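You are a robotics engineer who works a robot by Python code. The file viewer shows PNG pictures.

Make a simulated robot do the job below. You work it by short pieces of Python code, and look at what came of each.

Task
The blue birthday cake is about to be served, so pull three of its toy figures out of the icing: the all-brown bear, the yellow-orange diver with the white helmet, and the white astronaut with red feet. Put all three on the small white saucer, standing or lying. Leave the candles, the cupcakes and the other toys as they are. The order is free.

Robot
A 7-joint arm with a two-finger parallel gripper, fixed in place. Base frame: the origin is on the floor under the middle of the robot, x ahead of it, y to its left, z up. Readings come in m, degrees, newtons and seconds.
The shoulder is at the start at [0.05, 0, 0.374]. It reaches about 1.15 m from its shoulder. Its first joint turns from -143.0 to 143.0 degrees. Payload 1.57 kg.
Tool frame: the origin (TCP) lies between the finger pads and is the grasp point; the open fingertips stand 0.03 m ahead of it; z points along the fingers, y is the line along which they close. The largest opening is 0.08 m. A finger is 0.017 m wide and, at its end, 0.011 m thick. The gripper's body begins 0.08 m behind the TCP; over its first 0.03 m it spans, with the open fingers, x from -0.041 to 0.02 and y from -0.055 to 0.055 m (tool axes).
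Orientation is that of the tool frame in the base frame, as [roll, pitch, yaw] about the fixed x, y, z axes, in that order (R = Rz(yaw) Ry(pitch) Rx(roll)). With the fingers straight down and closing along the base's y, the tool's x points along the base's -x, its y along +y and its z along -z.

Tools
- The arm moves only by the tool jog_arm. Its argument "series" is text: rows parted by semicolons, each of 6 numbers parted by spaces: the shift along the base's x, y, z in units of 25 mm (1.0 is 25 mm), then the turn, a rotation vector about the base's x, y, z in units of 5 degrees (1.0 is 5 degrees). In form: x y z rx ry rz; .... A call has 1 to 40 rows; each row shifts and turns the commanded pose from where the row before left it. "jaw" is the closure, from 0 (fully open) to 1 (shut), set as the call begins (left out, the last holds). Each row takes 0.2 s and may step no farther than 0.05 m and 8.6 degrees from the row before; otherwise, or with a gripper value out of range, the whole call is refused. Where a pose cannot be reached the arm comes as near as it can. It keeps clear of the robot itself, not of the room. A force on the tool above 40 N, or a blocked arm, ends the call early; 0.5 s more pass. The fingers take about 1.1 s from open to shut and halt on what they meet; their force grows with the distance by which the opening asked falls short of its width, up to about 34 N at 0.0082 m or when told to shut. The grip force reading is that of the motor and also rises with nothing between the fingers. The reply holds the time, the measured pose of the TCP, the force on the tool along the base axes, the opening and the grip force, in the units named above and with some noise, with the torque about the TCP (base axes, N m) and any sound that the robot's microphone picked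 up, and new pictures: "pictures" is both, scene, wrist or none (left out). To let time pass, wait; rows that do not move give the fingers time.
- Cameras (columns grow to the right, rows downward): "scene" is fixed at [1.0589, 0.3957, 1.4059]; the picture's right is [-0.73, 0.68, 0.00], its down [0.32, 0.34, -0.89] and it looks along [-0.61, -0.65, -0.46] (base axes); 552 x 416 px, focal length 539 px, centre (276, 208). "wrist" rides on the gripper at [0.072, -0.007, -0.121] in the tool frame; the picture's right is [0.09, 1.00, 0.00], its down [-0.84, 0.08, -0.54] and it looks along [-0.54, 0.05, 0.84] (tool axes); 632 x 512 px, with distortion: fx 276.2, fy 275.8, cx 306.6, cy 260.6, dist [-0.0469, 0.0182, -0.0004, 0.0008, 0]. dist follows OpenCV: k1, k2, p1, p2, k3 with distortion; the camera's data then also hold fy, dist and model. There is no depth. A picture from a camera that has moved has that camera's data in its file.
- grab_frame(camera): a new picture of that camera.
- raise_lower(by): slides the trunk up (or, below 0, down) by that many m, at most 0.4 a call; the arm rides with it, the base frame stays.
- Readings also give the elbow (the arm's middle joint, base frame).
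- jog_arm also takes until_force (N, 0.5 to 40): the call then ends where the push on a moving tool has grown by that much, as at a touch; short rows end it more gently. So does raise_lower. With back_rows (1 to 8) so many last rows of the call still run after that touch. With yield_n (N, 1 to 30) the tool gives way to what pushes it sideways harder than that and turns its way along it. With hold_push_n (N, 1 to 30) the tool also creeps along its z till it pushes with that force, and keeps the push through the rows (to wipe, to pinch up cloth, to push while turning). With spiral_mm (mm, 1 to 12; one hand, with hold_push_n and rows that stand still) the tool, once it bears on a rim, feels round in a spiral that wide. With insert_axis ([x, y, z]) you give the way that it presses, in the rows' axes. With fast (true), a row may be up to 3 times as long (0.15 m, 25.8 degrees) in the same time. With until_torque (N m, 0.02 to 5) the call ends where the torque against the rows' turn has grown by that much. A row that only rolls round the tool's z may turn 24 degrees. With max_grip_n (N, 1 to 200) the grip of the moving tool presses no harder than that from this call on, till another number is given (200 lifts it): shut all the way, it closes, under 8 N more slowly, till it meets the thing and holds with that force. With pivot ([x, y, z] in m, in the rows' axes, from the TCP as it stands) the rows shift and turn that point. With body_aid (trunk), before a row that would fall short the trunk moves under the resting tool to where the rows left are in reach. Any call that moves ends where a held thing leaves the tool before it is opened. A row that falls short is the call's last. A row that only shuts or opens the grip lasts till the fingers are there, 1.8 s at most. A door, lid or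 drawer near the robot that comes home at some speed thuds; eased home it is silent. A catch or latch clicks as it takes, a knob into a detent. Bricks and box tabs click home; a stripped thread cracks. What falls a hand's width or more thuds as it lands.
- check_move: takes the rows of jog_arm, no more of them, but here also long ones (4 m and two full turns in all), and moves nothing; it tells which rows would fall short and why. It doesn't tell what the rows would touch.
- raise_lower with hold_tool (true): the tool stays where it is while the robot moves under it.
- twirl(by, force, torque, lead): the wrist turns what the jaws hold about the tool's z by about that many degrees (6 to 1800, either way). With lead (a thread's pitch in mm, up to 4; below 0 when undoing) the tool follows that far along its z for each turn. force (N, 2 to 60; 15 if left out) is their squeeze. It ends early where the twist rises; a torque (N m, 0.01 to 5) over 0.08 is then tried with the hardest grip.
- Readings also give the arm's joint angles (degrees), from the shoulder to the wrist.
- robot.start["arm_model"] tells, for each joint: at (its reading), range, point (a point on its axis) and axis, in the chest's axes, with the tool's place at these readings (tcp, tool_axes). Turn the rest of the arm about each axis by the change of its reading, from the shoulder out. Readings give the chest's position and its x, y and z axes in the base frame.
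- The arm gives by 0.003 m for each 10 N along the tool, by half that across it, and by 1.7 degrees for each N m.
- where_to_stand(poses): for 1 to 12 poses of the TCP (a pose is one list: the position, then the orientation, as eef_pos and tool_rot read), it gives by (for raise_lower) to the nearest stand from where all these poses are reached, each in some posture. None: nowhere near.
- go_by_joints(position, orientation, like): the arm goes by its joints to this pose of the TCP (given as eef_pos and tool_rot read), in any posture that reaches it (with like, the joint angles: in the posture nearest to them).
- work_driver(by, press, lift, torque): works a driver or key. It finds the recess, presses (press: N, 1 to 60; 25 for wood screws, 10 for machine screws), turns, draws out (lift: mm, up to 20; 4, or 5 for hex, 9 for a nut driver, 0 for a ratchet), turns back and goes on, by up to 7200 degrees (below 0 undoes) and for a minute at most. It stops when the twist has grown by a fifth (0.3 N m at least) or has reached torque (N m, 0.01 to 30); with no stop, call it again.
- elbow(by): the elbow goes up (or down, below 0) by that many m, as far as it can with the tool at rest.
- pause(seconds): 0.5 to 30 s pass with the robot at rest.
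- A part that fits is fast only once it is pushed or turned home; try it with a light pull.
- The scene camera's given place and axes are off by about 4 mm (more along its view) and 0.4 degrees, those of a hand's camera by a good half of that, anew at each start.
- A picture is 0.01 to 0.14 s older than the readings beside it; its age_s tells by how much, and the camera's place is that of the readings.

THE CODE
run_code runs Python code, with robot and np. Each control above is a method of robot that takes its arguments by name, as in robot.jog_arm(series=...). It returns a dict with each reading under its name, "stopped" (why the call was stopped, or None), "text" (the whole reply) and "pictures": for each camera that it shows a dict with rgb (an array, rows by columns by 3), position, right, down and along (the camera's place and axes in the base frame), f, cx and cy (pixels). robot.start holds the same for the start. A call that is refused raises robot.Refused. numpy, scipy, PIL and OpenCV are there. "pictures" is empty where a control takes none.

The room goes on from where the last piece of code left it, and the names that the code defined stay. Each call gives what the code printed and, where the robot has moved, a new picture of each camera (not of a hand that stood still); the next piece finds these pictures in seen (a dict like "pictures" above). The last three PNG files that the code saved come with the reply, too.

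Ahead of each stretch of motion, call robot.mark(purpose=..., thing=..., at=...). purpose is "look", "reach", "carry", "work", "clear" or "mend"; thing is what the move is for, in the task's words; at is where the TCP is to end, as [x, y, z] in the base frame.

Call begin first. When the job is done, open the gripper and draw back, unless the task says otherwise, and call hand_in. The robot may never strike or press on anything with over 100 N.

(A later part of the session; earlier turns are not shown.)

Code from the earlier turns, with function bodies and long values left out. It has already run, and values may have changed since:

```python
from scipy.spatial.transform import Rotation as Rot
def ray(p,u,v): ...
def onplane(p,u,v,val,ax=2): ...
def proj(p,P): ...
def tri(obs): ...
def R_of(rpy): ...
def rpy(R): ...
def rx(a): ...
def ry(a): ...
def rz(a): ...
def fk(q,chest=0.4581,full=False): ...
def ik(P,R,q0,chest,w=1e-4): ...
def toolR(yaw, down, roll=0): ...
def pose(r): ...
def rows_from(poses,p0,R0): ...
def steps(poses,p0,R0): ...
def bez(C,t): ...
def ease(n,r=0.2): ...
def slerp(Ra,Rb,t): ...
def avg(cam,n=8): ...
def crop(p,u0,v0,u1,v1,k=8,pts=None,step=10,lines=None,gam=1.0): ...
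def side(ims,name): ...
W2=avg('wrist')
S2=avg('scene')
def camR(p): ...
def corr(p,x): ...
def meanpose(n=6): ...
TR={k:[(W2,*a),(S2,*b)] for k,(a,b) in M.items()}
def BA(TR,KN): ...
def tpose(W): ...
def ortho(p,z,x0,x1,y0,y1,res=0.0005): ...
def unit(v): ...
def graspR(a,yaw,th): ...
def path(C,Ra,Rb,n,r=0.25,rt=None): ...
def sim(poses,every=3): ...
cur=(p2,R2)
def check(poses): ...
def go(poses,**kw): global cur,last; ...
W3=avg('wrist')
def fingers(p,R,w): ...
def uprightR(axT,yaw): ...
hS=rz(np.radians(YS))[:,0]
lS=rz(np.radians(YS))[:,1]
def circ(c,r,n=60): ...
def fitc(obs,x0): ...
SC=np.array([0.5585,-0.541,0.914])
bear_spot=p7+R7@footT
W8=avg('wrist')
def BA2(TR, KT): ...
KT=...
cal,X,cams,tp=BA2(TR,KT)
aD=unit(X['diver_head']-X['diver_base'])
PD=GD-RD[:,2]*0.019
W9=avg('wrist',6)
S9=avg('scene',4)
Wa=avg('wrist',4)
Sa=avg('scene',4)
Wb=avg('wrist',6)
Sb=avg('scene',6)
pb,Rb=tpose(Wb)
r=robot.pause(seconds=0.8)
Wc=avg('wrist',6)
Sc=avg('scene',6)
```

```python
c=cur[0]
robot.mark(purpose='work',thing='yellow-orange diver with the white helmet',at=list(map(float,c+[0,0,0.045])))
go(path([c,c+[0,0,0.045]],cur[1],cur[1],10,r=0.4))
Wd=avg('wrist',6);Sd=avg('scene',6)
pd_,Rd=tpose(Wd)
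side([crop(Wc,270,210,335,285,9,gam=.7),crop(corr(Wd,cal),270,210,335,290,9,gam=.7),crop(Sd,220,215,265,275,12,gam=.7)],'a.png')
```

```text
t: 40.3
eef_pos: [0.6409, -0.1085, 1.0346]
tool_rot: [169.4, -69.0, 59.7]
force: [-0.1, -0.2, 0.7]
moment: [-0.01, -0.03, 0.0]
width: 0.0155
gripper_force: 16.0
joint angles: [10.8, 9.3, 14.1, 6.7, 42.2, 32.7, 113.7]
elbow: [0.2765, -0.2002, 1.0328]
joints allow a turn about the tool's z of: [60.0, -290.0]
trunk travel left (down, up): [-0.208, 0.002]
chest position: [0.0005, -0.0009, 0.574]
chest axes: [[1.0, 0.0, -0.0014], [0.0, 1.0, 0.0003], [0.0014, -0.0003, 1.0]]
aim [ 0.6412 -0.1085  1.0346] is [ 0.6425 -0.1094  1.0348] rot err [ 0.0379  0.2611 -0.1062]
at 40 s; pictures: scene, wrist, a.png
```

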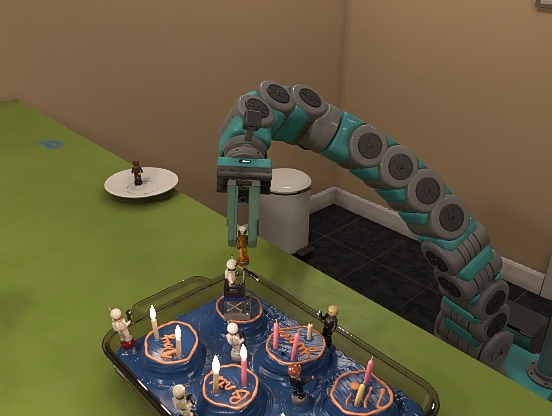

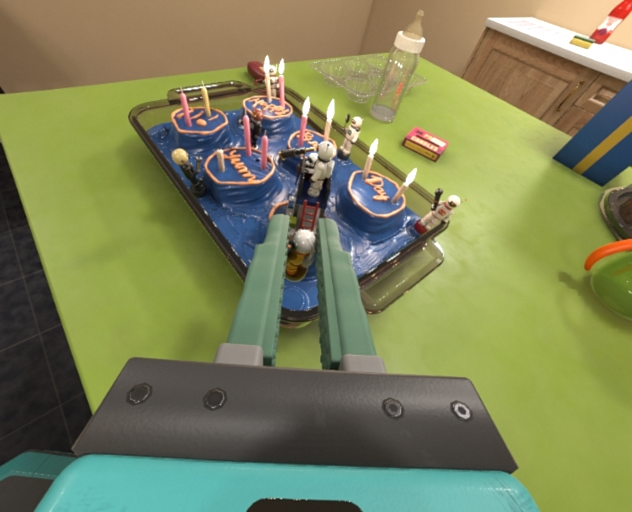

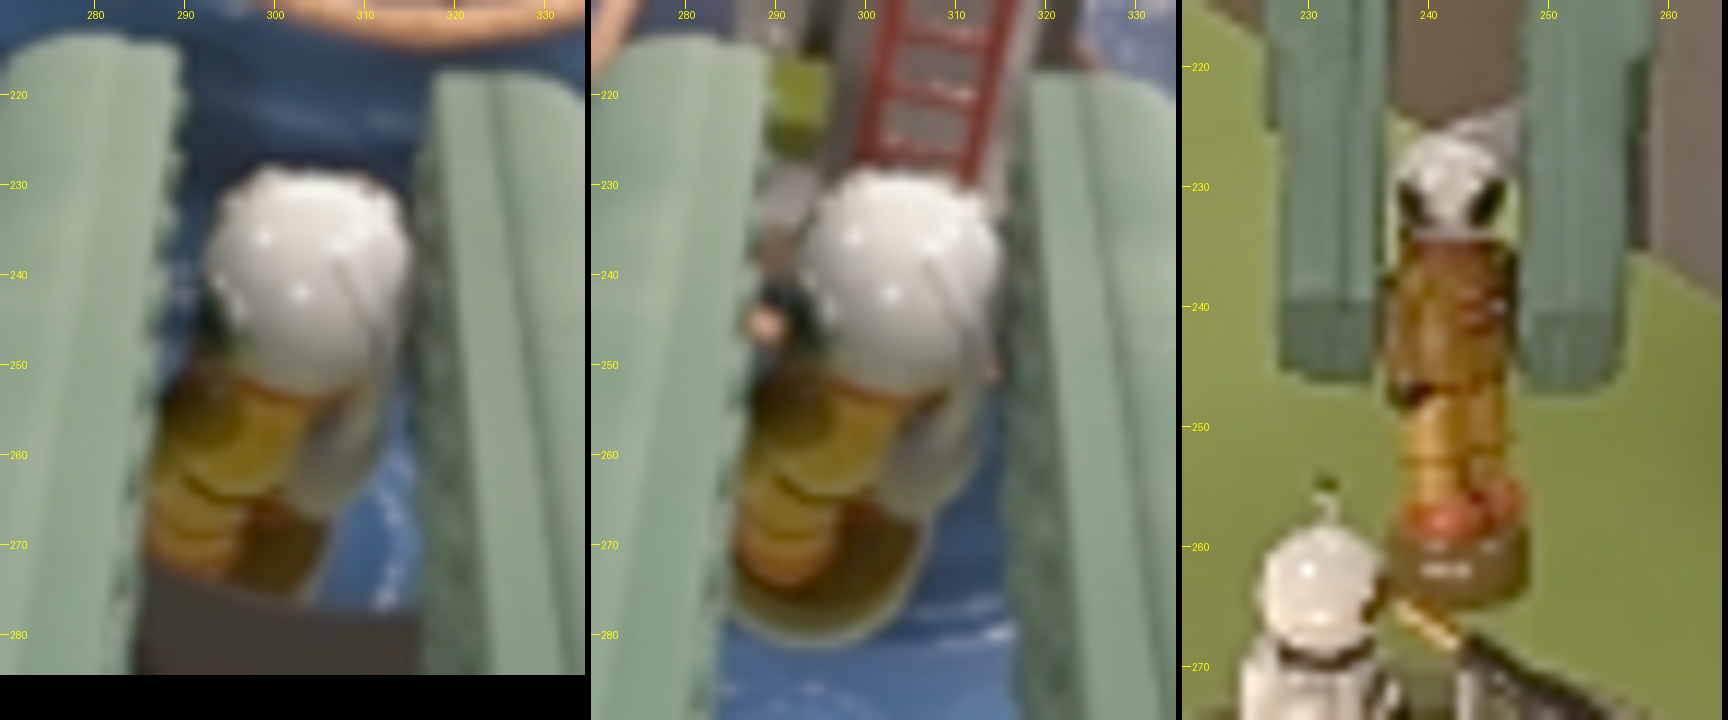

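```python
for k,uv in {'diver_head':(302.2,229.7),'diver_base':(298,264.5),'day2_base':(378.5,140.5),'day2_top':(387,112),'day1_base':(412.5,164.5),'day1_top':(428.3,141),'astro_head':(483.3,160.5),'astro_ant':(497.6,158),'astro_tool':(466.6,148.8),'astro_base':(444,193.5)}.items(): TR[k].append((W9,*uv))
cal,X,cams,tp=BA2(TR,KT)
pts=np.array(list(X.values()))
side([crop(cams[id(W9)],430,138,505,208,9,pts=pts),crop(corr(Wd,cal),405,178,475,248,9,pts=pts),crop(corr(S2,cal),100,298,140,358,11,pts=pts)],'a.png')
side([crop(cams[id(W2)],545,200,615,250,11,pts=pts),crop(cams[id(W3)],550,425,632,475,11,pts=pts)],'b.png')
Wq,Sq=corr(Wd,cal),corr(Sd,cal)
h,e=tri([(Wq,303.7,240.3),(Sq,241.8,230.3)]);print(h,e)
b,e=tri([(Wq,294.7,269.5),(Sq,242.7,260)]);print(b,e)
headT=Rd.T@(h-pd_); axT=Rd.T@unit(h-b); print(headT,axT,np.linalg.norm(h-b))
for k in X:
    if k[:3]=='ast': print(k,X[k],X[k]-X['astro_head'])
```

```text
rms 0.50528780192638 max 1.8085079431742608 [0.0023 0.0014 0.0062] [ 0.0699  0.1724 -0.4123] [ 0.0018 -0.002  -0.0007] [-0.0177  0.334  -0.266 ]
[ 0.6499 -0.1014  1.0339] [array([-0.4, -0.1]), array([-0.2,  0. ])]
[ 0.6558 -0.094   0.9919] [array([-0.5, -0.1]), array([-0.3,  0. ])]
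[0.003  0.0005 0.0105] [ 0.8336  0.0694 -0.5479] 0.043103287070093574
astro_head [ 0.8404 -0.1116  0.9894] [0. 0. 0.]
astro_ant [ 0.8445 -0.1187  0.9954] [ 0.0041 -0.007   0.0059]
astro_base [ 0.8351 -0.1018  0.9468] [-0.0052  0.0099 -0.0427]
astro_tool [ 0.8303 -0.0965  0.9938] [-0.0101  0.0151  0.0043]
at 40 s; pictures: a.png, b.png
```

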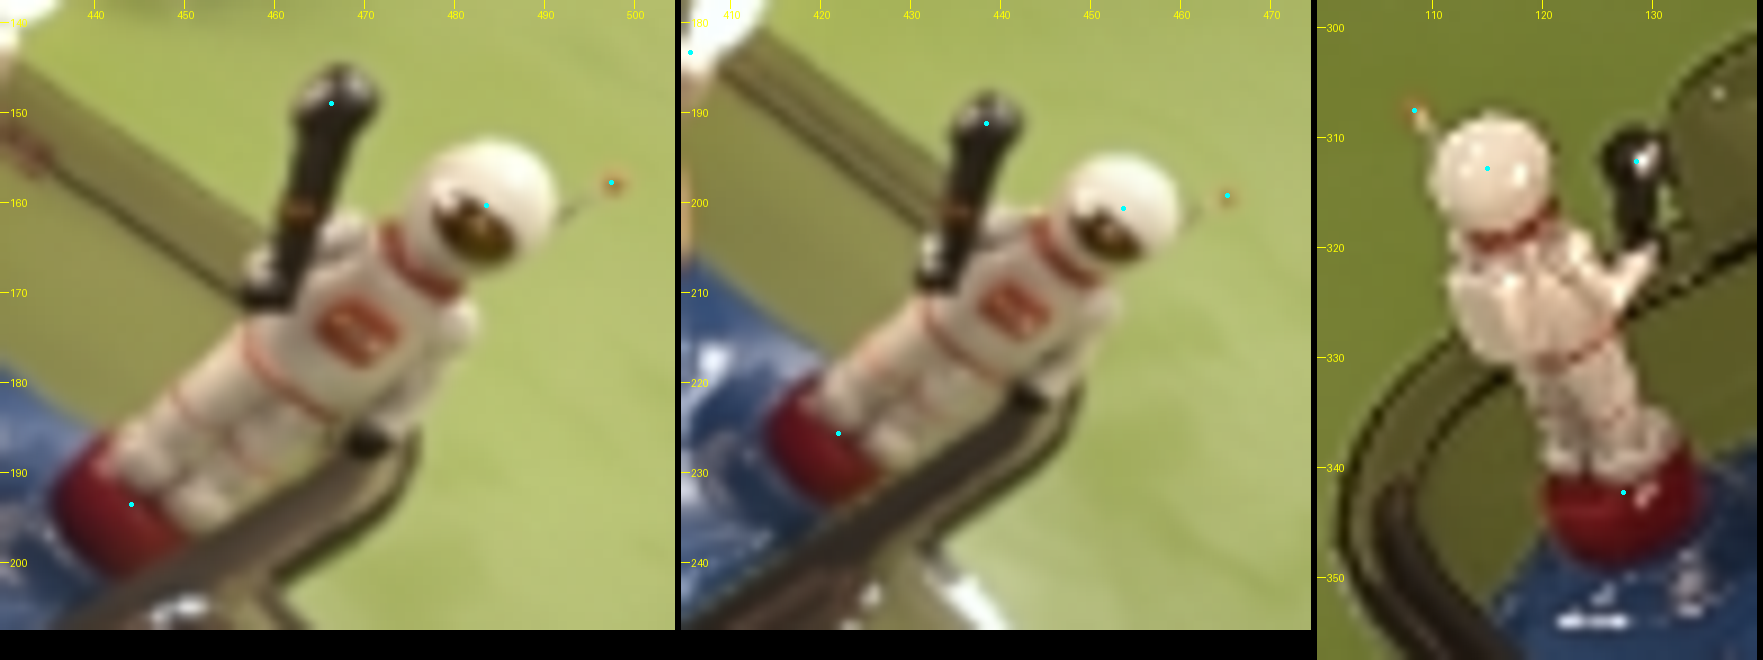

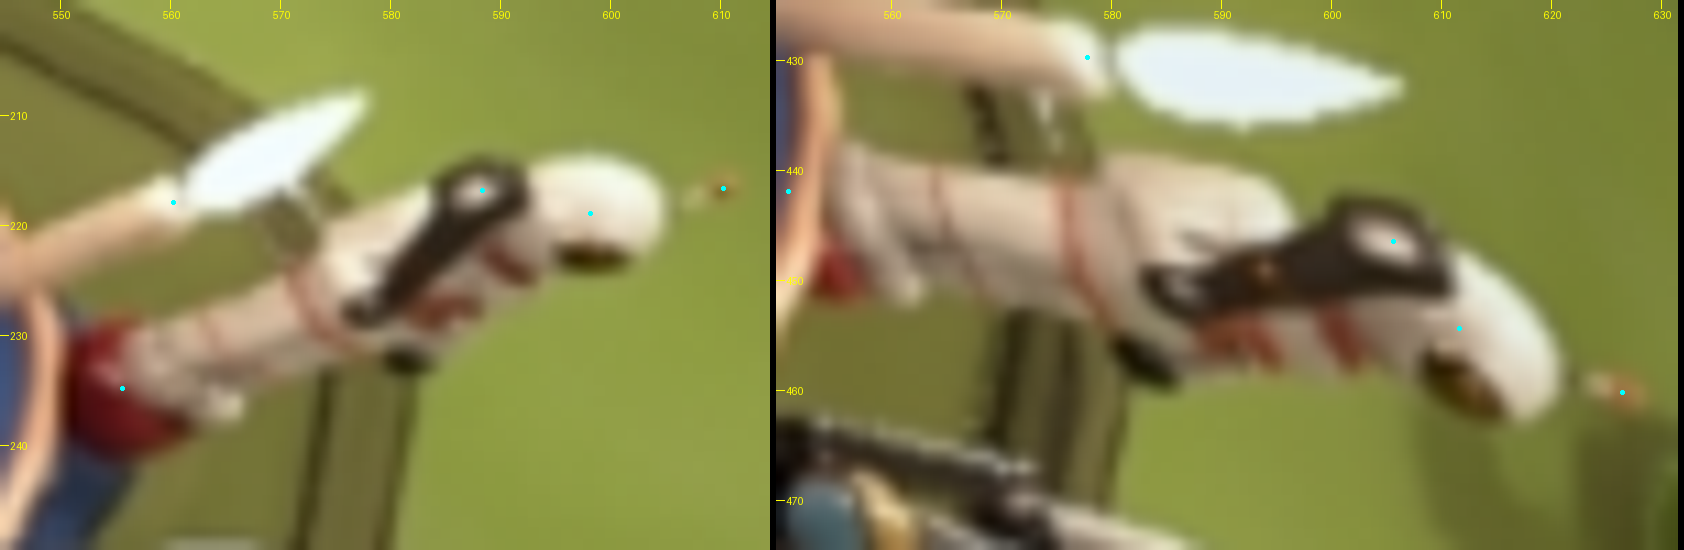

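```python
c9,c2,c3,cs=cams[id(W9)],cams[id(W2)],cams[id(W3)],corr(S2,cal)
A={}
for k,o in {'rhand':[(c9,459,171),(c2,578,228),(c3,585,451.5)],'rsh':[(c9,467.5,163.3),(cs,122.5,320.5)],'relb':[(c9,459,166),(cs,126.5,325)],'lhand':[(c9,470.5,186.5),(c2,582,232),(c3,583,457.5)],'visor':[(c9,482,163.3),(c2,598,223),(c3,612,459.8)]}.items():
    A[k],e=tri(o); print(k,A[k]-X['astro_head'],e)
HA=X['astro_head']; aA=unit(HA-X['astro_base']); d=A['rsh']-HA; A['lsh']=HA+2*aA*(d@aA)-d; print('lsh',A['lsh']-HA,proj(c9,A['lsh']),d@aA)
# astronaut: best orientation for a helmet-only grip
def gap(R): return [-(R[:,0]@(P-HA)+r) for P,r in ((X['astro_tool'],.0035),(A['lsh'],.0027),(A['rsh'],.0027))]
for yaw in (15,20,25,30,35):
  for dn in (15,20,25,30):
    best=max(((min(gap(toolR(yaw,dn,ro))),ro) for ro in range(10,50)))
    R=toolR(yaw,dn,best[1]); P=HA-R@[-0.004,0,0.022]
    out=[]
    for dz in (0,0.035):
        q,e,ea=ik(P+aA*dz,R,[5,15,8,2,25,24,165],0.574,2e-5); out.append((np.round(q),round(e,4),round(ea,1)))
    print(yaw,dn,best[1],np.round(gap(R),4),out[0],out[1])
```

```text
rhand [-0.012   0.0089 -0.0133] [array([0., 0.]), array([-0.1,  0.1]), array([ 0.2, -0.1])]
rsh [-0.0035  0.0091 -0.008 ] [array([-0.4,  0.1]), array([-0.2, -0.1])]
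relb [-0.0055  0.0136 -0.0132] [array([-0.5,  0.1]), array([-0.3, -0.2])]
lhand [-0.0025 -0.0055 -0.0235] [array([0., 0.]), array([-0.1,  0.2]), array([ 0.2, -0.2])]
visor [-0.0052 -0.0014 -0.0005] [array([-0.2,  0. ]), array([ 0.4, -0.1]), array([-0.4, -0.1])]
lsh [ 0.0011 -0.0046 -0.0117] [[479.8241 174.3105]] -0.010187431241989377
15 15 35 [0.0042 0.0039 0.0094] (array([ -4.,  11.,  14.,   9.,  24.,  16., 168.]), np.float64(0.0), np.float64(0.0)) (array([ 19.,  12.,   1.,   7.,  44.,  18., 172.]), np.float64(0.0006), np.float64(0.3))
15 20 33 [0.0041 0.004  0.0092] (array([ 19.,  12.,   1.,   8.,  40.,  18., 172.]), np.float64(0.0), np.float64(0.0)) (array([ 14.,  13.,   4.,   6.,  37.,  20., 172.]), np.float64(0.006), np.float64(3.2))
15 25 31 [0.0041 0.004  0.0089] (array([ 13.,  13.,   4.,   6.,  32.,  20., 172.]), np.float64(0.0048), np.float64(2.8)) (array([  6.,  14.,   8.,   3.,  27.,  22., 172.]), np.float64(0.0114), np.float64(6.0))
15 30 29 [0.0041 0.004  0.0085] (array([ -6.,  15.,  13.,   1.,  16.,  25., 172.]), np.float64(0.0095), np.float64(5.2)) (array([  2.,  15.,   9.,   1.,  22.,  25., 172.]), np.float64(0.0177), np.float64(8.4))
20 15 35 [0.0041 0.004  0.0093] (array([ -4.,  12.,  15.,   6.,  28.,  19., 164.]), np.float64(0.0), np.float64(0.0)) (array([  3.,  15.,  11.,   2.,  33.,  22., 172.]), np.float64(0.0), np.float64(0.0))
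20 20 34 [0.0042 0.004  0.009 ] (array([  1.,  14.,  11.,   4.,  28.,  22., 171.]), np.float64(0.0), np.float64(0.0)) (array([ 13.,  15.,   6.,   3.,  38.,  22., 172.]), np.float64(0.0061), np.float64(2.8))
20 25 32 [0.0041 0.004  0.0087] (array([  8.,  15.,   8.,   3.,  31.,  24., 172.]), np.float64(0.0039), np.float64(1.9)) (array([ 10.,  15.,   7.,   2.,  34.,  24., 172.]), np.float64(0.0125), np.float64(5.5))
20 30 30 [0.0039 0.004  0.0082] (array([  6.,  15.,   8.,   1.,  27.,  26., 172.]), np.float64(0.01), np.float64(4.5)) (array([  9.,  16.,   7.,   0.,  30.,  25., 172.]), np.float64(0.0194), np.float64(8.1))
25 15 36 [0.0042 0.004  0.0091] (array([ -1.,  14.,  14.,   4.,  35.,  22., 163.]), np.float64(0.0), np.float64(0.0)) (array([ 18.,  16.,   5.,   1.,  48.,  24., 172.]), np.float64(0.0009), np.float64(0.4))
25 20 35 [0.0042 0.004  0.0088] (array([  7.,  16.,  10.,   1.,  37.,  25., 171.]), np.float64(0.0), np.float64(0.0)) (array([ 16.,  16.,   5.,   1.,  44.,  24., 172.]), np.float64(0.0082), np.float64(3.3))
25 25 33 [0.004  0.004  0.0084] (array([ 13.,  16.,   6.,   1.,  38.,  26., 172.]), np.float64(0.0052), np.float64(2.1)) (array([ 15.,  16.,   5.,   0.,  40.,  25., 172.]), np.float64(0.0151), np.float64(5.9))
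25 30 32 [0.004  0.0039 0.008 ] (array([ 12.,  16.,   6.,   0.,  35.,  27., 172.]), np.float64(0.0124), np.float64(5.0)) (array([ 14.,  16.,   5.,  -0.,  37.,  26., 172.]), np.float64(0.0224), np.float64(8.8))
30 15 36 [0.004  0.0041 0.0089] (array([  6.,  16.,  12.,   2.,  45.,  25., 164.]), np.float64(0.0), np.float64(0.0)) (array([ 21.,  18.,   3.,  -1.,  54.,  25., 172.]), np.float64(0.0048), np.float64(1.7))
30 20 36 [0.0042 0.0039 0.0086] (array([ 19.,  18.,   4.,  -0.,  49.,  27., 172.]), np.float64(0.0019), np.float64(0.7)) (array([ 20.,  17.,   4.,  -0.,  50.,  26., 172.]), np.float64(0.0121), np.float64(4.5))
30 25 35 [0.0041 0.0039 0.0082] (array([ 18.,  17.,   4.,  -0.,  45.,  27., 172.]), np.float64(0.0089), np.float64(3.4)) (array([ 18.,  17.,   4.,  -0.,  46.,  26., 172.]), np.float64(0.0192), np.float64(7.2))
30 30 34 [0.004  0.0038 0.0078] (array([ 16.,  17.,   5.,  -1.,  41.,  28., 172.]), np.float64(0.016), np.float64(6.1)) (array([ 17.,  17.,   4.,  -1.,  42.,  27., 172.]), np.float64(0.0263), np.float64(9.9))
35 15 37 [0.004  0.0041 0.0087] (array([ 24.,  20.,   3.,  -2.,  59.,  27., 172.]), np.float64(0.0003), np.float64(0.1)) (array([ 24.,  19.,   3.,  -2.,  59.,  26., 172.]), np.float64(0.0104), np.float64(3.7))
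35 20 37 [0.0041 0.004  0.0084] (array([ 22.,  19.,   3.,  -2.,  55.,  28., 172.]), np.float64(0.0069), np.float64(2.6)) (array([ 22.,  18.,   3.,  -1.,  55.,  27., 172.]), np.float64(0.0172), np.float64(6.3))
35 25 36 [0.0039 0.0039 0.0079] (array([ 21.,  18.,   3.,  -2.,  50.,  28., 172.]), np.float64(0.0136), np.float64(5.0)) (array([ 21.,  18.,   3.,  -1.,  51.,  27., 172.]), np.float64(0.0239), np.float64(8.8))
35 30 35 [0.0037 0.0038 0.0074] (array([ 20.,  18.,   4.,  -2.,  46.,  29., 172.]), np.float64(0.0203), np.float64(7.6)) (array([ 20.,  18.,   4.,  -2.,  47.,  28., 172.]), np.float64(0.0306), np.float64(11.3))
at 40 s; pictures: none, as the robot has not moved
```

```python
from scipy.optimize import differential_evolution
SC[2]=0.9167
RA=toolR(21,15,35); hTA=np.array([-0.004,0,0.022]); aTA=RA.T@aA; fTA=hTA-0.046*aTA
astT=[(hTA,.0065)]+[(hTA+RA.T@(P-HA),r) for P,r in ((X['astro_tool'],.0035),(A['lsh'],.003),(A['rsh'],.003),(A['relb'],.003),(A['rhand'],.003),(A['lhand'],.003))]+[(hTA-0.017*aTA,.008),(hTA-0.042*aTA,.0085)]
footT=headT-0.046*axT
hT=unit(np.array([0,0,1.])-axT*axT[2]); lT=np.cross(axT,hT); fw=unit(hT+lT); lf=unit(lT-hT)
divT=[(headT,.0065),(headT-.017*axT,.007),(headT-.042*axT,.0085),(headT-.017*axT-.007*fw,.003)]+[(headT-a*axT+sg*b*lf+c*fw,.003) for sg in(-1,1) for a,b,c in((.010,.007,0),(.016,.0095,0),(.022,.008,.004))]
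bearW=[(bear_spot+[0,0,z]+h*hS,r) for z,h,r in ((.0445,0,.006),(.05,.004,.002),(.05,-.004,.002),(.034,.0075,.003),(.034,-.0075,.003),(.026,.011,.0025),(.026,-.011,.0025),(.028,0,.007),(.004,0,.0085))]
def boxd(P,p,R,w):
    q=R.T@(P-p); q[1]=abs(q[1]); o=[]
    for lo,hi in (([-.0085,0,0],[.0085,w/2+.012,.03]),([-.0095,0,-.08],[.0095,w/2+.017,0.004])):
        o.append(np.linalg.norm(np.maximum(0,np.maximum(np.array(lo)-q,q-np.array(hi)))))
    return min(o)
def lay(x,show=False):
    sD=SC+x[0]*np.array([np.cos(x[1]),np.sin(x[1]),0]); sA=SC+x[3]*np.array([np.cos(x[4]),np.sin(x[4]),0])
    R1=uprightR(axT,x[2]); p1=sD-R1@footT; R2_=uprightR(aTA,x[5]); p2_=sA-R2_@fTA
    dW=[(p1+R1@P,r) for P,r in divT]; aW=[(p2_+R2_@P,r) for P,r in astT]
    c=[min(boxd(P,p1,R1,0.024)-r for P,r in bearW),min(boxd(P,p2_,R2_,0.021)-r for P,r in bearW+dW),
       min(np.linalg.norm(P-Q)-r-t for P,r in dW for Q,t in bearW),min(np.linalg.norm(P-Q)-r-t for P,r in aW for Q,t in bearW+dW)]
    if show: print(np.round(c,4),sD,x[2],sA,x[5],[(round((s_-SC)@hS,4),round((s_-SC)@lS,4)) for s_ in (sD,sA)]); return sD,sA
    return -min(c)
sols=[]
for seed in range(3):
    r=differential_evolution(lay,[(0.012,0.0205),(-2,4.5),(-36,-5),(0.012,0.0205),(-2,4.5),(-22,-3)],seed=seed,maxiter=40,popsize=12,polish=False); lay(r.x,True); sols.append(r)
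```

```text
[0.0083 0.0079 0.0223 0.0113] [ 0.5685 -0.5232  0.9167] -24.534528387262256 [ 0.5393 -0.5337  0.9167] -21.924585125142094 [(np.float64(-0.0003), np.float64(0.0204)), (np.float64(-0.0202), np.float64(-0.0033))]
[0.0081 0.0079 0.0221 0.0117] [ 0.5683 -0.5234  0.9167] -24.650579114130082 [ 0.5395 -0.5333  0.9167] -21.926596526042132 [(np.float64(-0.0003), np.float64(0.0201)), (np.float64(-0.0203), np.float64(-0.0028))]
[0.0081 0.0079 0.0221 0.0118] [ 0.5694 -0.5237  0.9167] -26.92490454358672 [ 0.5396 -0.5331  0.9167] -21.989055711640667 [(np.float64(0.0008), np.float64(0.0204)), (np.float64(-0.0203), np.float64(-0.0027))]
at 40 s; pictures: none, as the robot has not moved
```

```python
sD=np.array([0.5685,-0.5238,0.9167]); sA=np.array([0.5398,-0.534,0.9167])
RP=uprightR(axT,-25); PP=sD-RP@footT; Ph=PP+[0,0,0.022]
c=cur[0]
poses=path([c,c+[-0.03,-0.06,0.02],[0.575,-0.40,1.06],Ph+[0,0,0.06],Ph],cur[1],RP,23,r=0.28)
check(poses); sim(poses,4)
robot.mark(purpose='carry',thing='yellow-orange diver with the white helmet',at=list(map(float,PP)))
if 'every row' in robot.check_move(series=rows_from(poses,*cur))['text']:
    go(poses)
    We=avg('wrist',6);Se=avg('scene',8); pe,Re=tpose(We); print('foot',pe+Re@footT)
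    side([crop(corr(We,cal),240,190,420,340,5,pts=[pe+Re@headT,pe+Re@footT,sD,sA],lines=[circ(SC,0.034)]),crop(corr(Se,cal),110,130,190,205,11,pts=[pe+Re@headT,pe+Re@footT,sD])],'a.png')
```

```text
[0.0268 4.4739] every row is in reach
0 [ 0.6403 -0.1103  1.0352] [ 11.   9.  14.   7.  42.  33. 113.] err 0.0000 0.0 links-counter 0.182
4 [ 0.6246 -0.1569  1.0438] [ 14.   8.  14.   7.  38.  32. 117.] err 0.0000 0.0 links-counter 0.194
8 [ 0.6019 -0.2575  1.0506] [ 21.   8.  14.   6.  31.  31. 124.] err 0.0000 0.0 links-counter 0.210
12 [ 0.5829 -0.3631  1.0494] [ 29.   9.  12.   4.  26.  30. 133.] err 0.0000 0.0 links-counter 0.223
16 [ 0.5664 -0.4678  1.0344] [ 36.  12.   9.   2.  20.  29. 142.] err 0.0000 0.0 links-counter 0.218
20 [ 0.5592 -0.5183  0.9962] [ 35.  11.  10.   5.   9.  25. 146.] err 0.0000 0.0 links-counter 0.185
22 [ 0.5591 -0.5192  0.9879] [ 34.  10.  10.   6.   6.  24. 147.] err 0.0000 0.0 links-counter 0.177
t: 45.9
eef_pos: [0.5599, -0.5191, 0.9894]
tool_rot: [172.5, -56.3, -16.1]
force: [-0.1, 0.0, 1.4]
moment: [-0.01, -0.02, -0.01]
width: 0.0155
gripper_force: 16.1
joint angles: [39.2, 10.5, 7.9, 6.3, 11.1, 23.6, 147.4]
elbow: [0.227, -0.2562, 1.0389]
joints allow a turn about the tool's z of: [20.0, -320.0]
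trunk travel left (down, up): [-0.208, 0.002]
chest position: [0.0003, -0.0013, 0.5741]
chest axes: [[1.0, 0.0, -0.001], [0.0, 1.0, 0.0011], [0.001, -0.0011, 1.0]]
aim [ 0.5591 -0.5192  0.9879] is [ 0.5594 -0.5189  0.9895] rot err [-0.0426  0.2416  0.192 ]
foot [ 0.5686 -0.5235  0.9402]
at 46 s; pictures: scene, wrist, a.png
```

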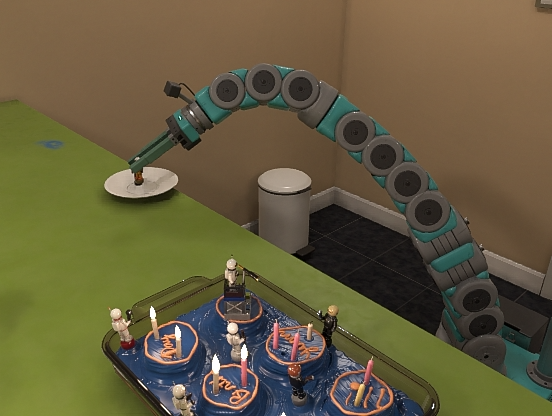

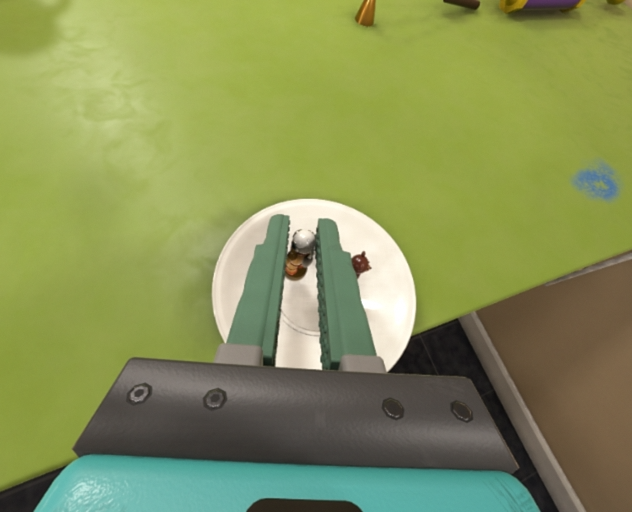

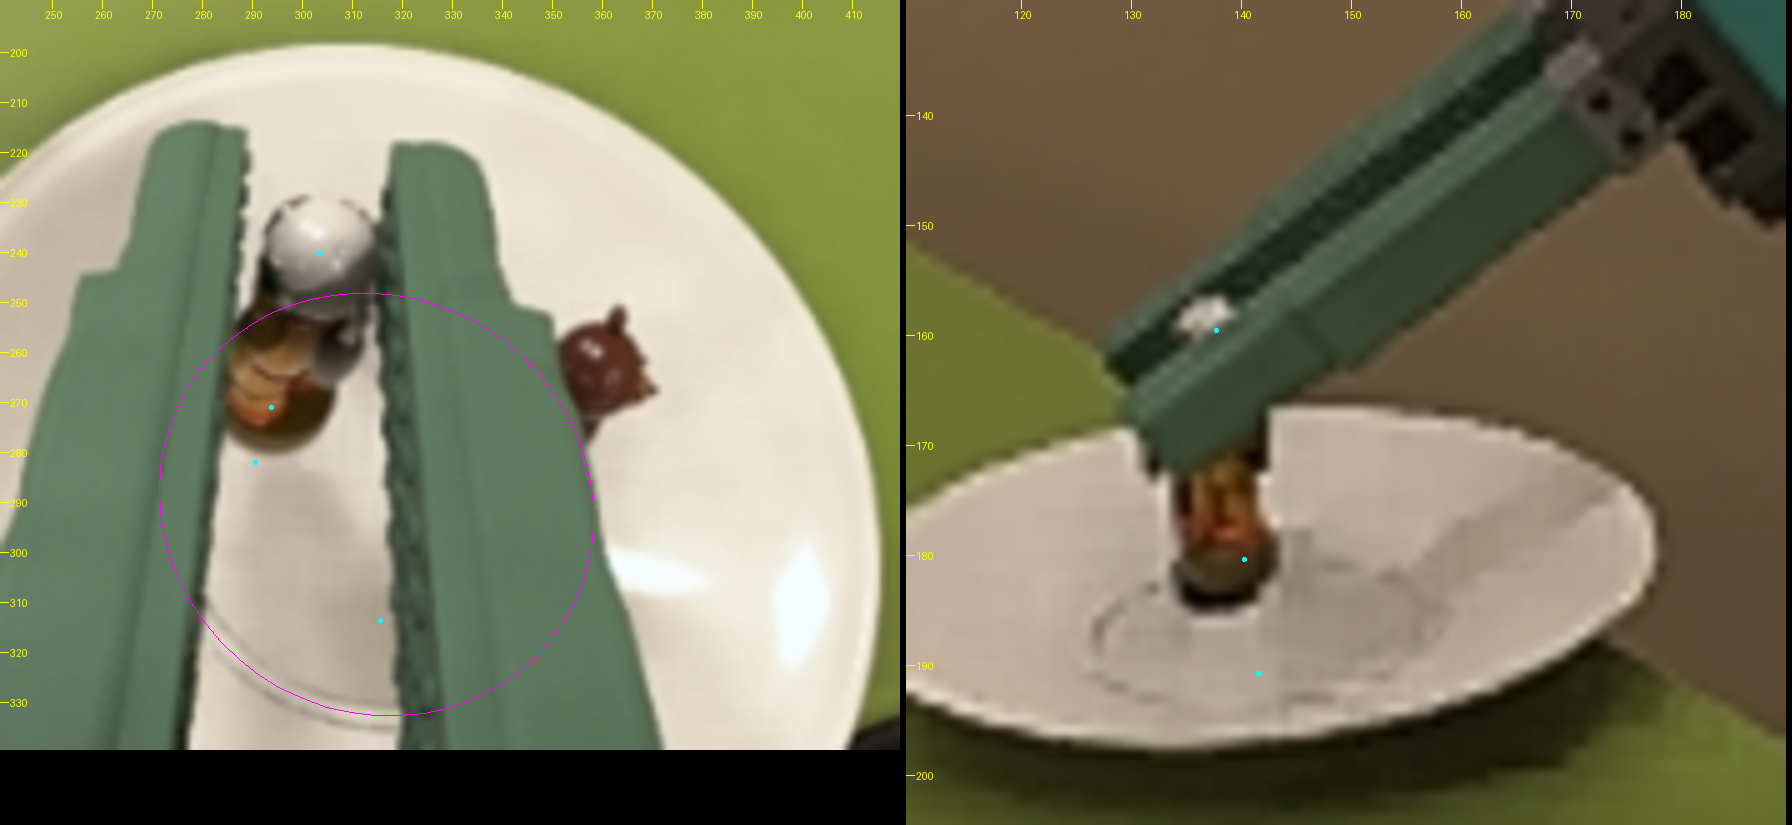

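```python
T=PP.copy()
poses=path([cur[0],T+[0,0,0.0035]],cur[1],RP,5,r=0.25)+[(T+[0,0,0.0035-0.0008*i],RP) for i in range(1,11)]
go(poses,until_force=2.0)
Wf=avg('wrist',4);Sf=avg('scene',4); pf,Rf=tpose(Wf); print('foot',pf+Rf@footT)
side([crop(corr(Wf,cal),240,190,420,340,5,pts=[pf+Rf@headT,pf+Rf@footT]),crop(corr(Sf,cal),110,130,190,205,10)],'a.png')
```

```text
t: 48.8
eef_pos: [0.56, -0.5185, 0.9677]
tool_rot: [172.6, -56.3, -16.2]
force: [-0.3, 0.4, 1.5]
moment: [0.03, -0.01, -0.04]
width: 0.0155
gripper_force: 15.6
joint angles: [39.1, 9.6, 8.3, 8.6, 10.7, 21.5, 145.7]
elbow: [0.2157, -0.2496, 1.0389]
joints allow a turn about the tool's z of: [20.0, -310.0]
trunk travel left (down, up): [-0.209, 0.001]
chest position: [0.0002, -0.0013, 0.5741]
chest axes: [[1.0, 0.0, -0.0009], [0.0, 1.0, 0.001], [0.0009, -0.001, 1.0]]
stopped in row 12: the force on the tool changed by as much as was asked; the commanded pose now lies on the row's line, as far along as the tool got
aim [ 0.5591 -0.5192  0.9614] is [ 0.5588 -0.5189  0.9671] rot err [0.02   0.0615 0.0754]
foot [ 0.5681 -0.5235  0.9179]
at 49 s; pictures: scene, wrist, a.png
```

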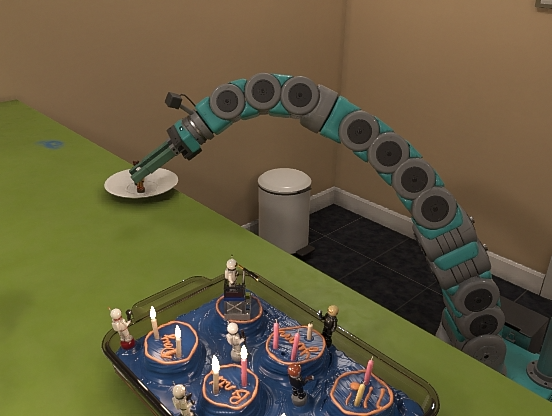

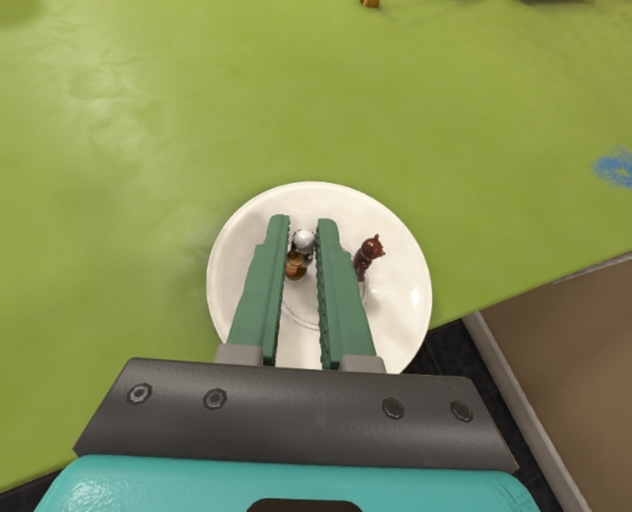

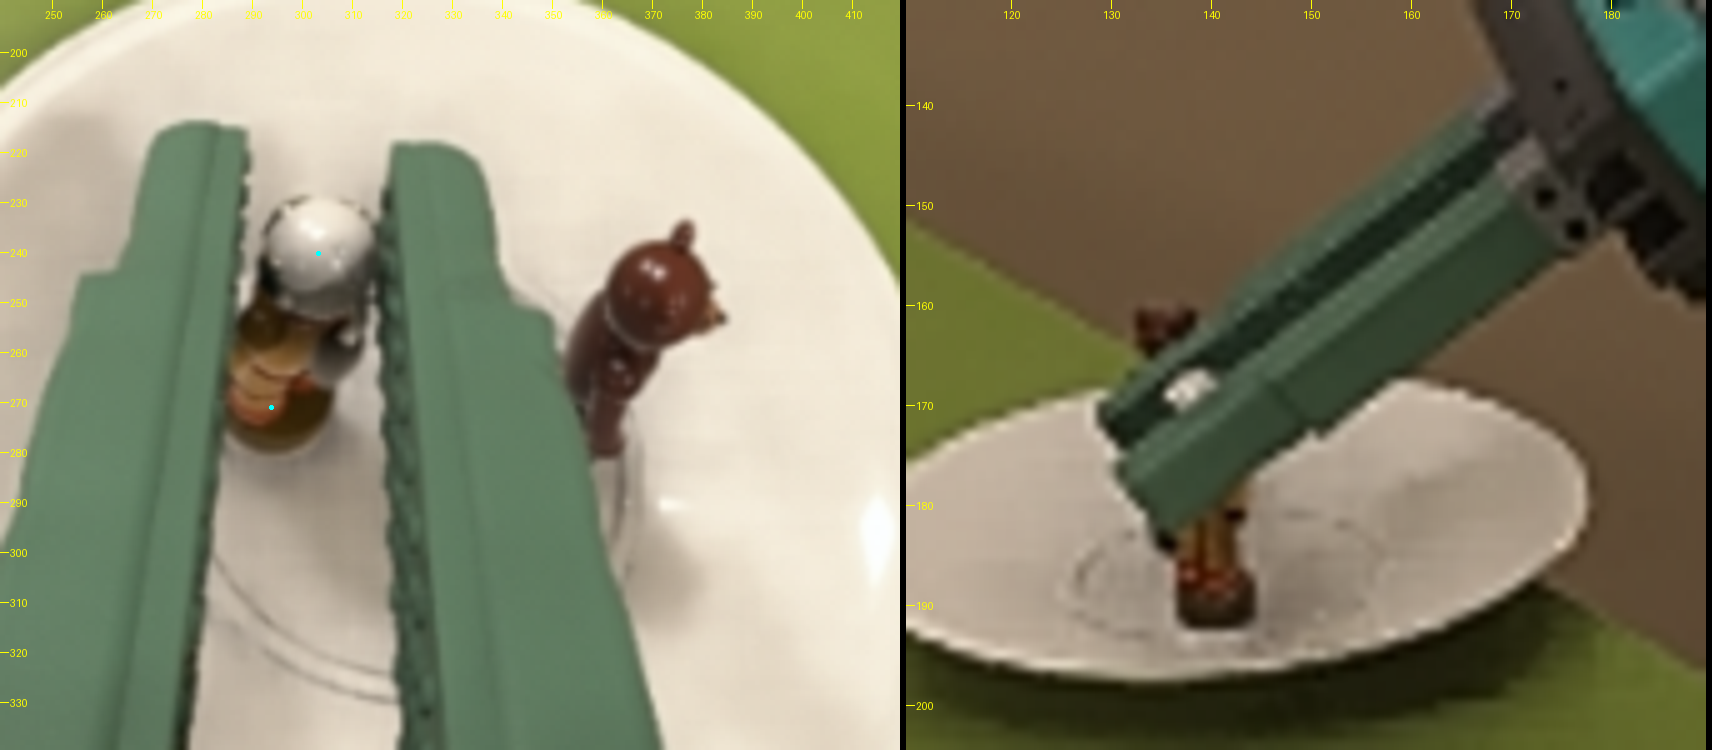

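```python
div_spot=pf+Rf@footT; divW=[(pf+Rf@P,r) for P,r in divT]
print('orange handle',tri([(cams[id(W8)],587,234),(corr(Wd,cal),587,269),(c9,627,243)]), onplane(cams[id(W8)],600,270,0.93))
PA=HA-RA@hTA; Apre=PA-RA[:,2]*0.028+RA[:,0]*0.010
print(PA,Apre)
c=cur[0]
poses=path([c,c+[-0.005,0.002,0.09],[0.58,-0.38,1.04],Apre-RA[:,2]*0.11+[0,-0.02,-0.01],Apre],cur[1],RA,26,r=0.25,rt=lambda e:np.clip((e-0.06)/0.94,0,1))
check(poses); sim(poses,2)
Rl=toolR(20,13,29)
more=path([Apre,PA],RA,RA,4)+path([PA,PA+[0,0,0.04]],RA,Rl,5)
check(poses+more)
```

```text
orange handle (array([ 0.9926, -0.2576,  0.9334]), [array([-0.8, -0.6]), array([ 0.4, -0.6]), array([0.4, 1.5])]) [ 0.9441 -0.2897  0.93  ]
[ 0.8221 -0.1211  0.9983] [ 0.8009 -0.1354  1.0135]
[0.0255 2.6805] every row is in reach
0 [ 0.5587 -0.5189  0.969 ] [ 39.  10.   8.   9.  11.  22. 146.] err 0.0000 0.0 links-counter 0.160
2 [ 0.5583 -0.5163  0.9844] [ 40.  10.   8.   7.  12.  23. 147.] err 0.0000 0.0 links-counter 0.174
4 [ 0.5612 -0.4988  1.0097] [ 40.  11.   7.   5.  14.  25. 149.] err 0.0000 0.0 links-counter 0.197
6 [ 0.5737 -0.4576  1.0278] [ 38.  10.   7.   5.  17.  26. 153.] err 0.0000 0.0 links-counter 0.211
8 [ 0.5924 -0.4108  1.0345] [ 35.   9.   7.   6.  18.  26. 155.] err 0.0000 0.0 links-counter 0.212
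10 [ 0.6144 -0.3648  1.036 ] [ 32.   8.   7.   8.  20.  25. 157.] err 0.0000 0.0 links-counter 0.207
12 [ 0.639  -0.3202  1.0351] [ 28.   8.   7.   9.  23.  23. 159.] err 0.0000 0.0 links-counter 0.201
14 [ 0.6662 -0.2772  1.0326] [ 25.   7.   7.  10.  25.  22. 161.] err 0.0000 0.0 links-counter 0.193
16 [ 0.696  -0.2359  1.0292] [ 21.   8.   8.  10.  29.  21. 161.] err 0.0000 0.0 links-counter 0.183
18 [ 0.7286 -0.1971  1.0249] [ 17.   8.   8.  10.  32.  20. 162.] err 0.0000 0.0 links-counter 0.172
20 [ 0.7619 -0.1642  1.02  ] [ 14.  10.   8.  10.  36.  19. 162.] err 0.0000 0.0 links-counter 0.160
22 [ 0.7863 -0.1449  1.0161] [ 12.  11.   8.   9.  39.  19. 161.] err 0.0000 0.0 links-counter 0.151
24 [ 0.7993 -0.1364  1.0138] [ 11.  11.   8.   8.  41.  19. 162.] err 0.0000 0.0 links-counter 0.146
25 [ 0.8009 -0.1354  1.0135] [ 11.  11.   8.   8.  41.  19. 162.] err 0.0000 0.0 links-counter 0.146
[0.0255 2.6805] every row is in reach
at 49 s; pictures: scene, wrist
```

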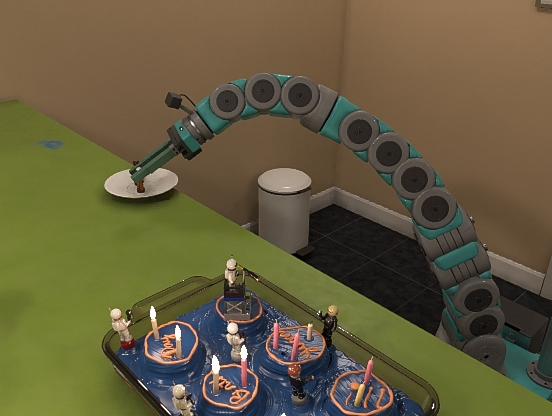

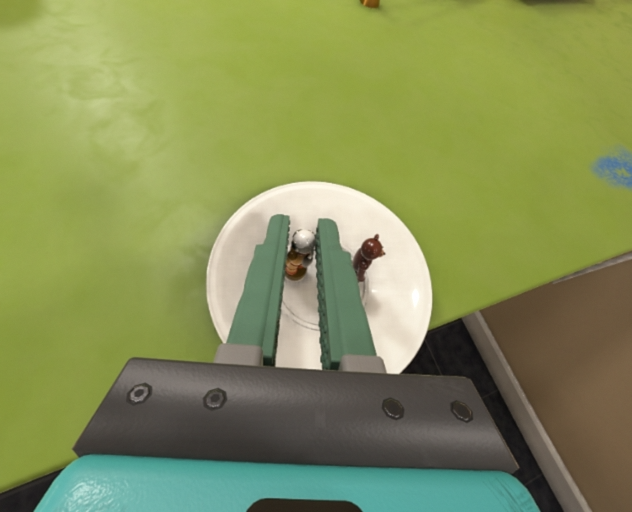

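```python
c=cur[0]
poses=path([c,c+[-0.003,0.001,0.06],c+[-0.005,0.004,0.09],[0.61,-0.33,1.04],Apre-RA[:,2]*0.10+[0,-0.015,-0.01],Apre],cur[1],RA,26,r=0.25,rt=lambda e:np.clip((e-0.06)/0.94,0,1))
check(poses); print([p-c for p,R in poses[:5]])
assert 'every row' in robot.check_move(series=rows_from(poses,*cur))['text']
robot.mark(purpose='clear',thing='yellow-orange diver with the white helmet',at=list(map(float,cur[0])))
go([cur],jaw=0.69)
robot.mark(purpose='reach',thing='white astronaut with red feet',at=list(map(float,PA)))
go(poses)
Wg=avg('wrist');Sg=avg('scene'); pg,Rg=tpose(Wg)
pts=np.array(list(X.values())+list(A.values()))
side([crop(corr(Wg,cal),200,170,350,300,7,pts=pts),crop(corr(Sg,cal),85,250,185,365,8,pts=pts,lines=fingers(pg,Rg,0.026))],'a.png')
crop(Sg,95,140,190,210,8).save('b.png')
```

```text
[0.0259 2.6805] every row is in reach
[array([-0.0001,  0.    ,  0.002 ]), array([-0.0004,  0.0002,  0.008 ]), array([-0.0008,  0.0008,  0.0179]), array([-0.0007,  0.0036,  0.0315]), array([0.0013, 0.0127, 0.0467])]
t: 49.5
eef_pos: [0.5602, -0.5189, 0.9672]
tool_rot: [172.7, -56.2, -16.3]
force: [-0.4, -0.8, 0.0]
mean force: [-0.08, 0.39, 0.59]
moment: [0.02, 0.0, 0.03]
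width: 0.0244
gripper_force: 0.0
joint angles: [39.1, 9.6, 8.3, 8.5, 10.7, 21.6, 145.8]
elbow: [0.2173, -0.2528, 1.0402]
joints allow a turn about the tool's z of: [20.0, -310.0]
trunk travel left (down, up): [-0.209, 0.001]
chest position: [0.0003, -0.0014, 0.5741]
chest axes: [[1.0, 0.0, -0.001], [0.0, 1.0, 0.0011], [0.001, -0.0011, 1.0]]
aim [ 0.5588 -0.5189  0.9671] is [ 0.5611 -0.5193  0.9661] rot err [0.0053 0.1877 0.0367]
t: 55.6
eef_pos: [0.8021, -0.1363, 1.0129]
tool_rot: [-115.7, -52.5, -48.5]
force: [0.8, -0.8, 0.1]
moment: [0.0, -0.03, 0.0]
width: 0.0244
gripper_force: 0.0
joint angles: [8.6, 11.4, 9.5, 7.9, 38.1, 19.6, 162.5]
elbow: [0.3496, -0.1502, 1.013]
joints allow a turn about the tool's z of: [10.0, -360.0]
trunk travel left (down, up): [-0.209, 0.001]
chest position: [0.0009, -0.0008, 0.5741]
chest axes: [[1.0, 0.0, -0.0021], [0.0, 1.0, 0.0001], [0.0021, -0.0001, 1.0]]
aim [ 0.8009 -0.1354  1.0135] is [ 0.801  -0.1377  1.0124] rot err [-0.3642  0.195  -0.2947]
at 56 s; pictures: scene, wrist, a.png, b.png
```

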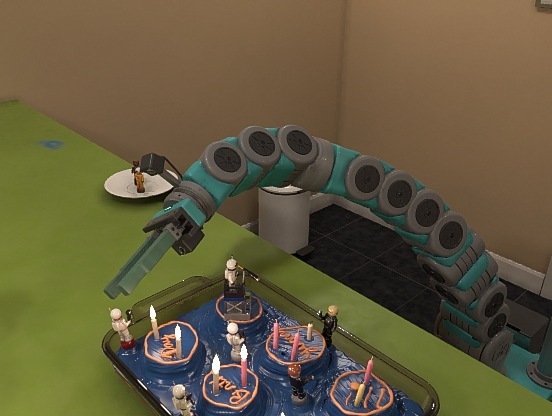

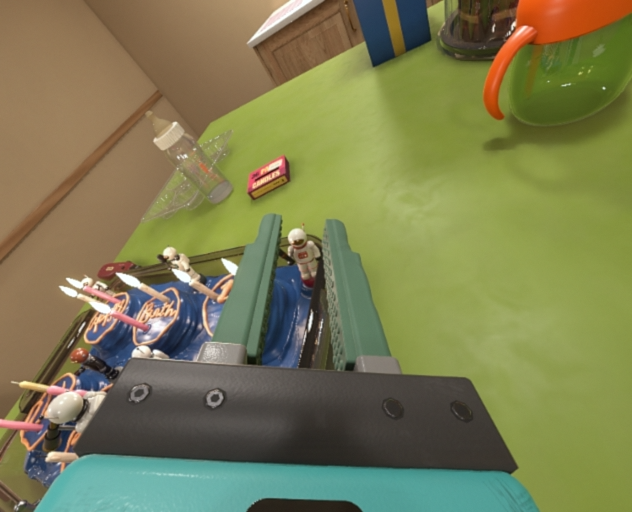

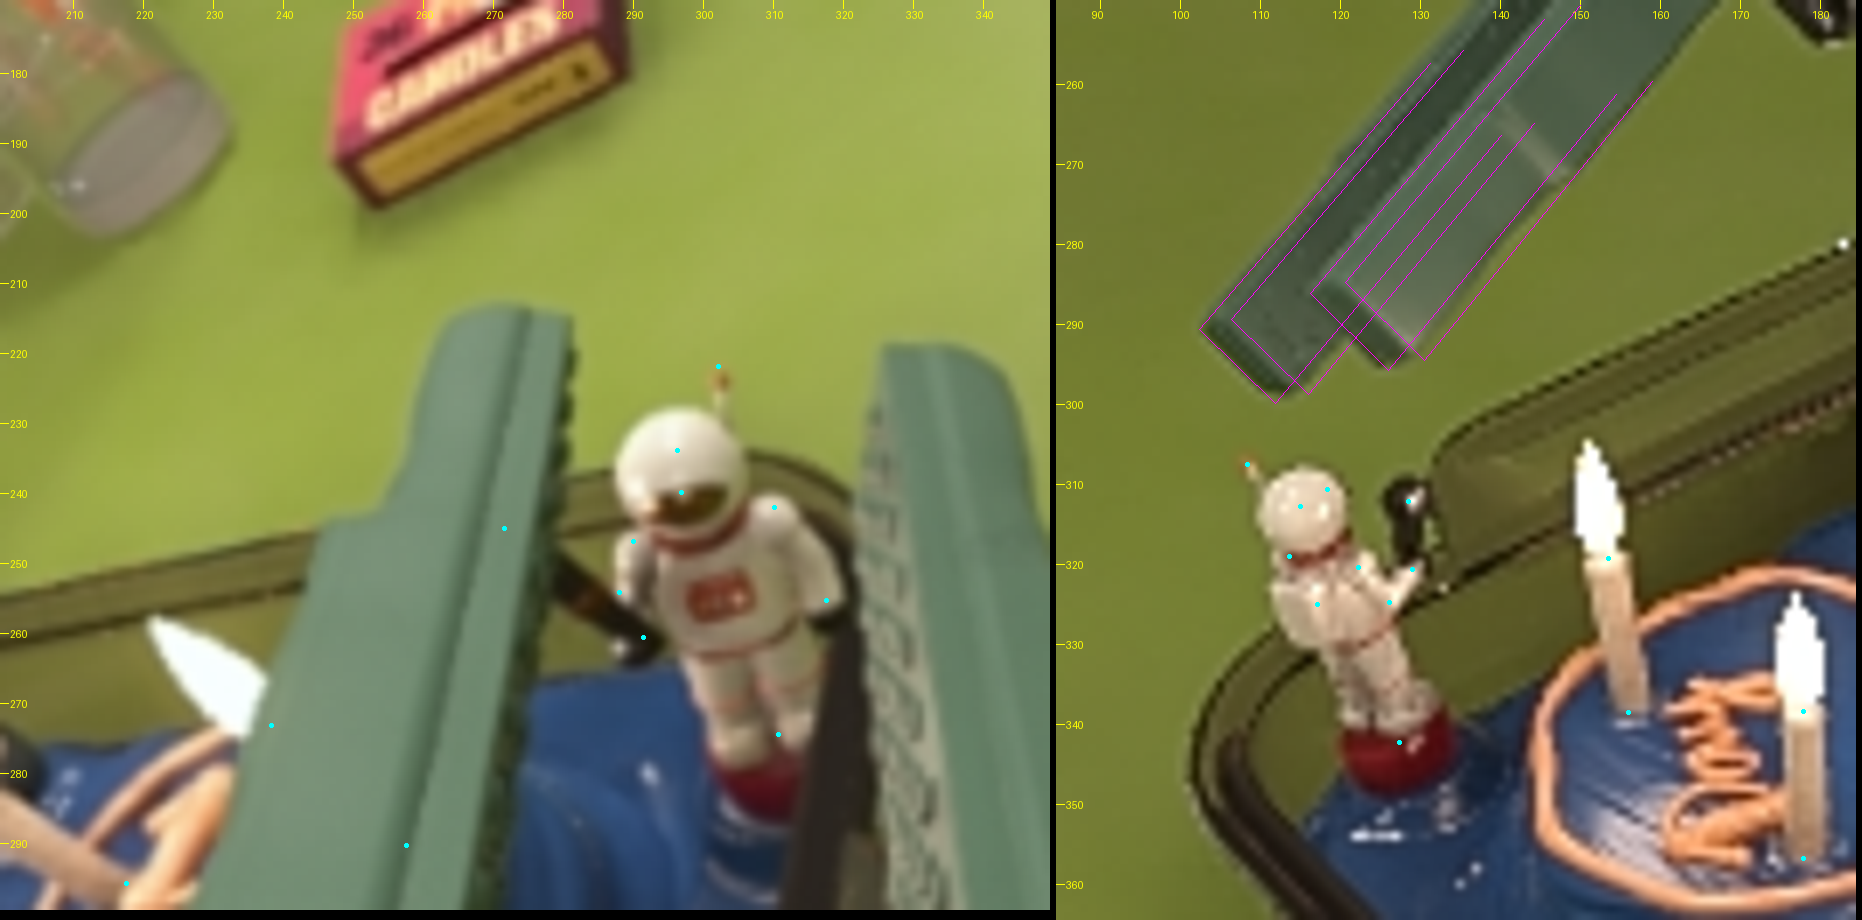

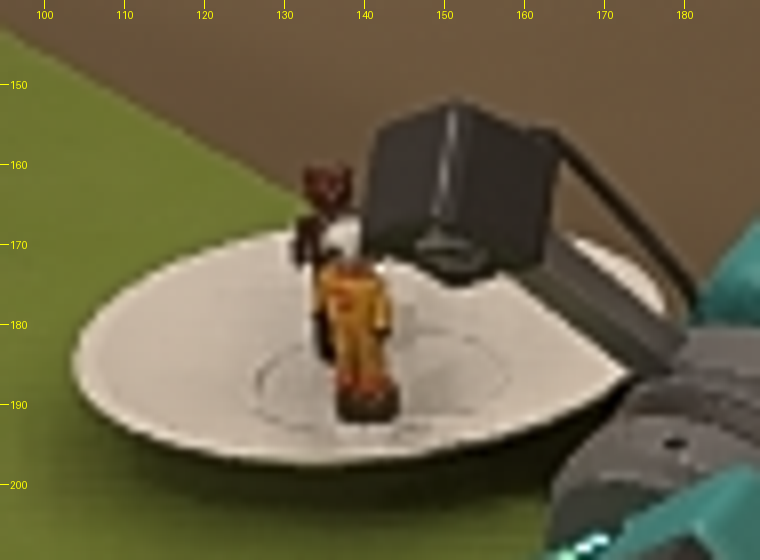

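```python
for k,uv in {'astro_head':(296.8,236.9),'astro_ant':(302.5,224),'astro_base':(310.5,277)}.items(): TR[k].append((Wg,*uv))
hg=0.0244/2+0.001
KT+=[(Sg,Wg,[0,hg,.03],110.6,293.4),(Sg,Wg,[0,-hg,.03],121.2,290.7),(Wg,Wg,[.0085,-hg,.03],281,214.6),(Wg,Wg,[.0085,hg,.03],325.5,218.6)]
cal,X,cams,tp=BA2(TR,KT)
pg,Rg=tp[id(Wg)]; print(pg,cur[0],np.degrees(Rot.from_matrix(Rg@cur[1].T).as_rotvec()))
for k in X:
    if k[:3] in('ast','rov'): print(k,X[k],Rg.T@(X[k]-pg))
for k in A: A[k]=A[k]-HA+X['astro_head']
HA=X['astro_head']
pts=np.array(list(X.values())+list(A.values()))
side([crop(cams[id(Wg)],260,200,340,300,9,pts=pts,lines=fingers(pg,Rg,2*hg)),crop(corr(Sg,cal),95,265,155,335,13,pts=pts,lines=fingers(pg,Rg,2*hg)[::2],gam=.7)],'a.png')
```

```text
rms 0.5140356655792475 max 1.8401272054739237 [0.0023 0.0021 0.0067] [ 0.114   0.1819 -0.4926] [ 0.002  -0.0021 -0.0006] [-0.0158  0.2558 -0.2133]
[ 0.8016 -0.1377  1.0129] [ 0.8009 -0.1354  1.0135] [-0.3894  0.096  -0.3365]
astro_head [ 0.8399 -0.1115  0.9888] [-0.0157 -0.0026  0.0498]
astro_ant [ 0.8442 -0.1185  0.9948] [-0.006   0.0006  0.0498]
astro_base [ 0.8345 -0.1015  0.9463] [-0.0562  0.0116  0.0595]
astro_tool [ 0.83   -0.0964  0.9932] [-0.0231 -0.019   0.0448]
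rover_head [ 0.7147 -0.0437  1.0371] [-0.0586 -0.1035 -0.0529]
at 56 s; pictures: a.png
```

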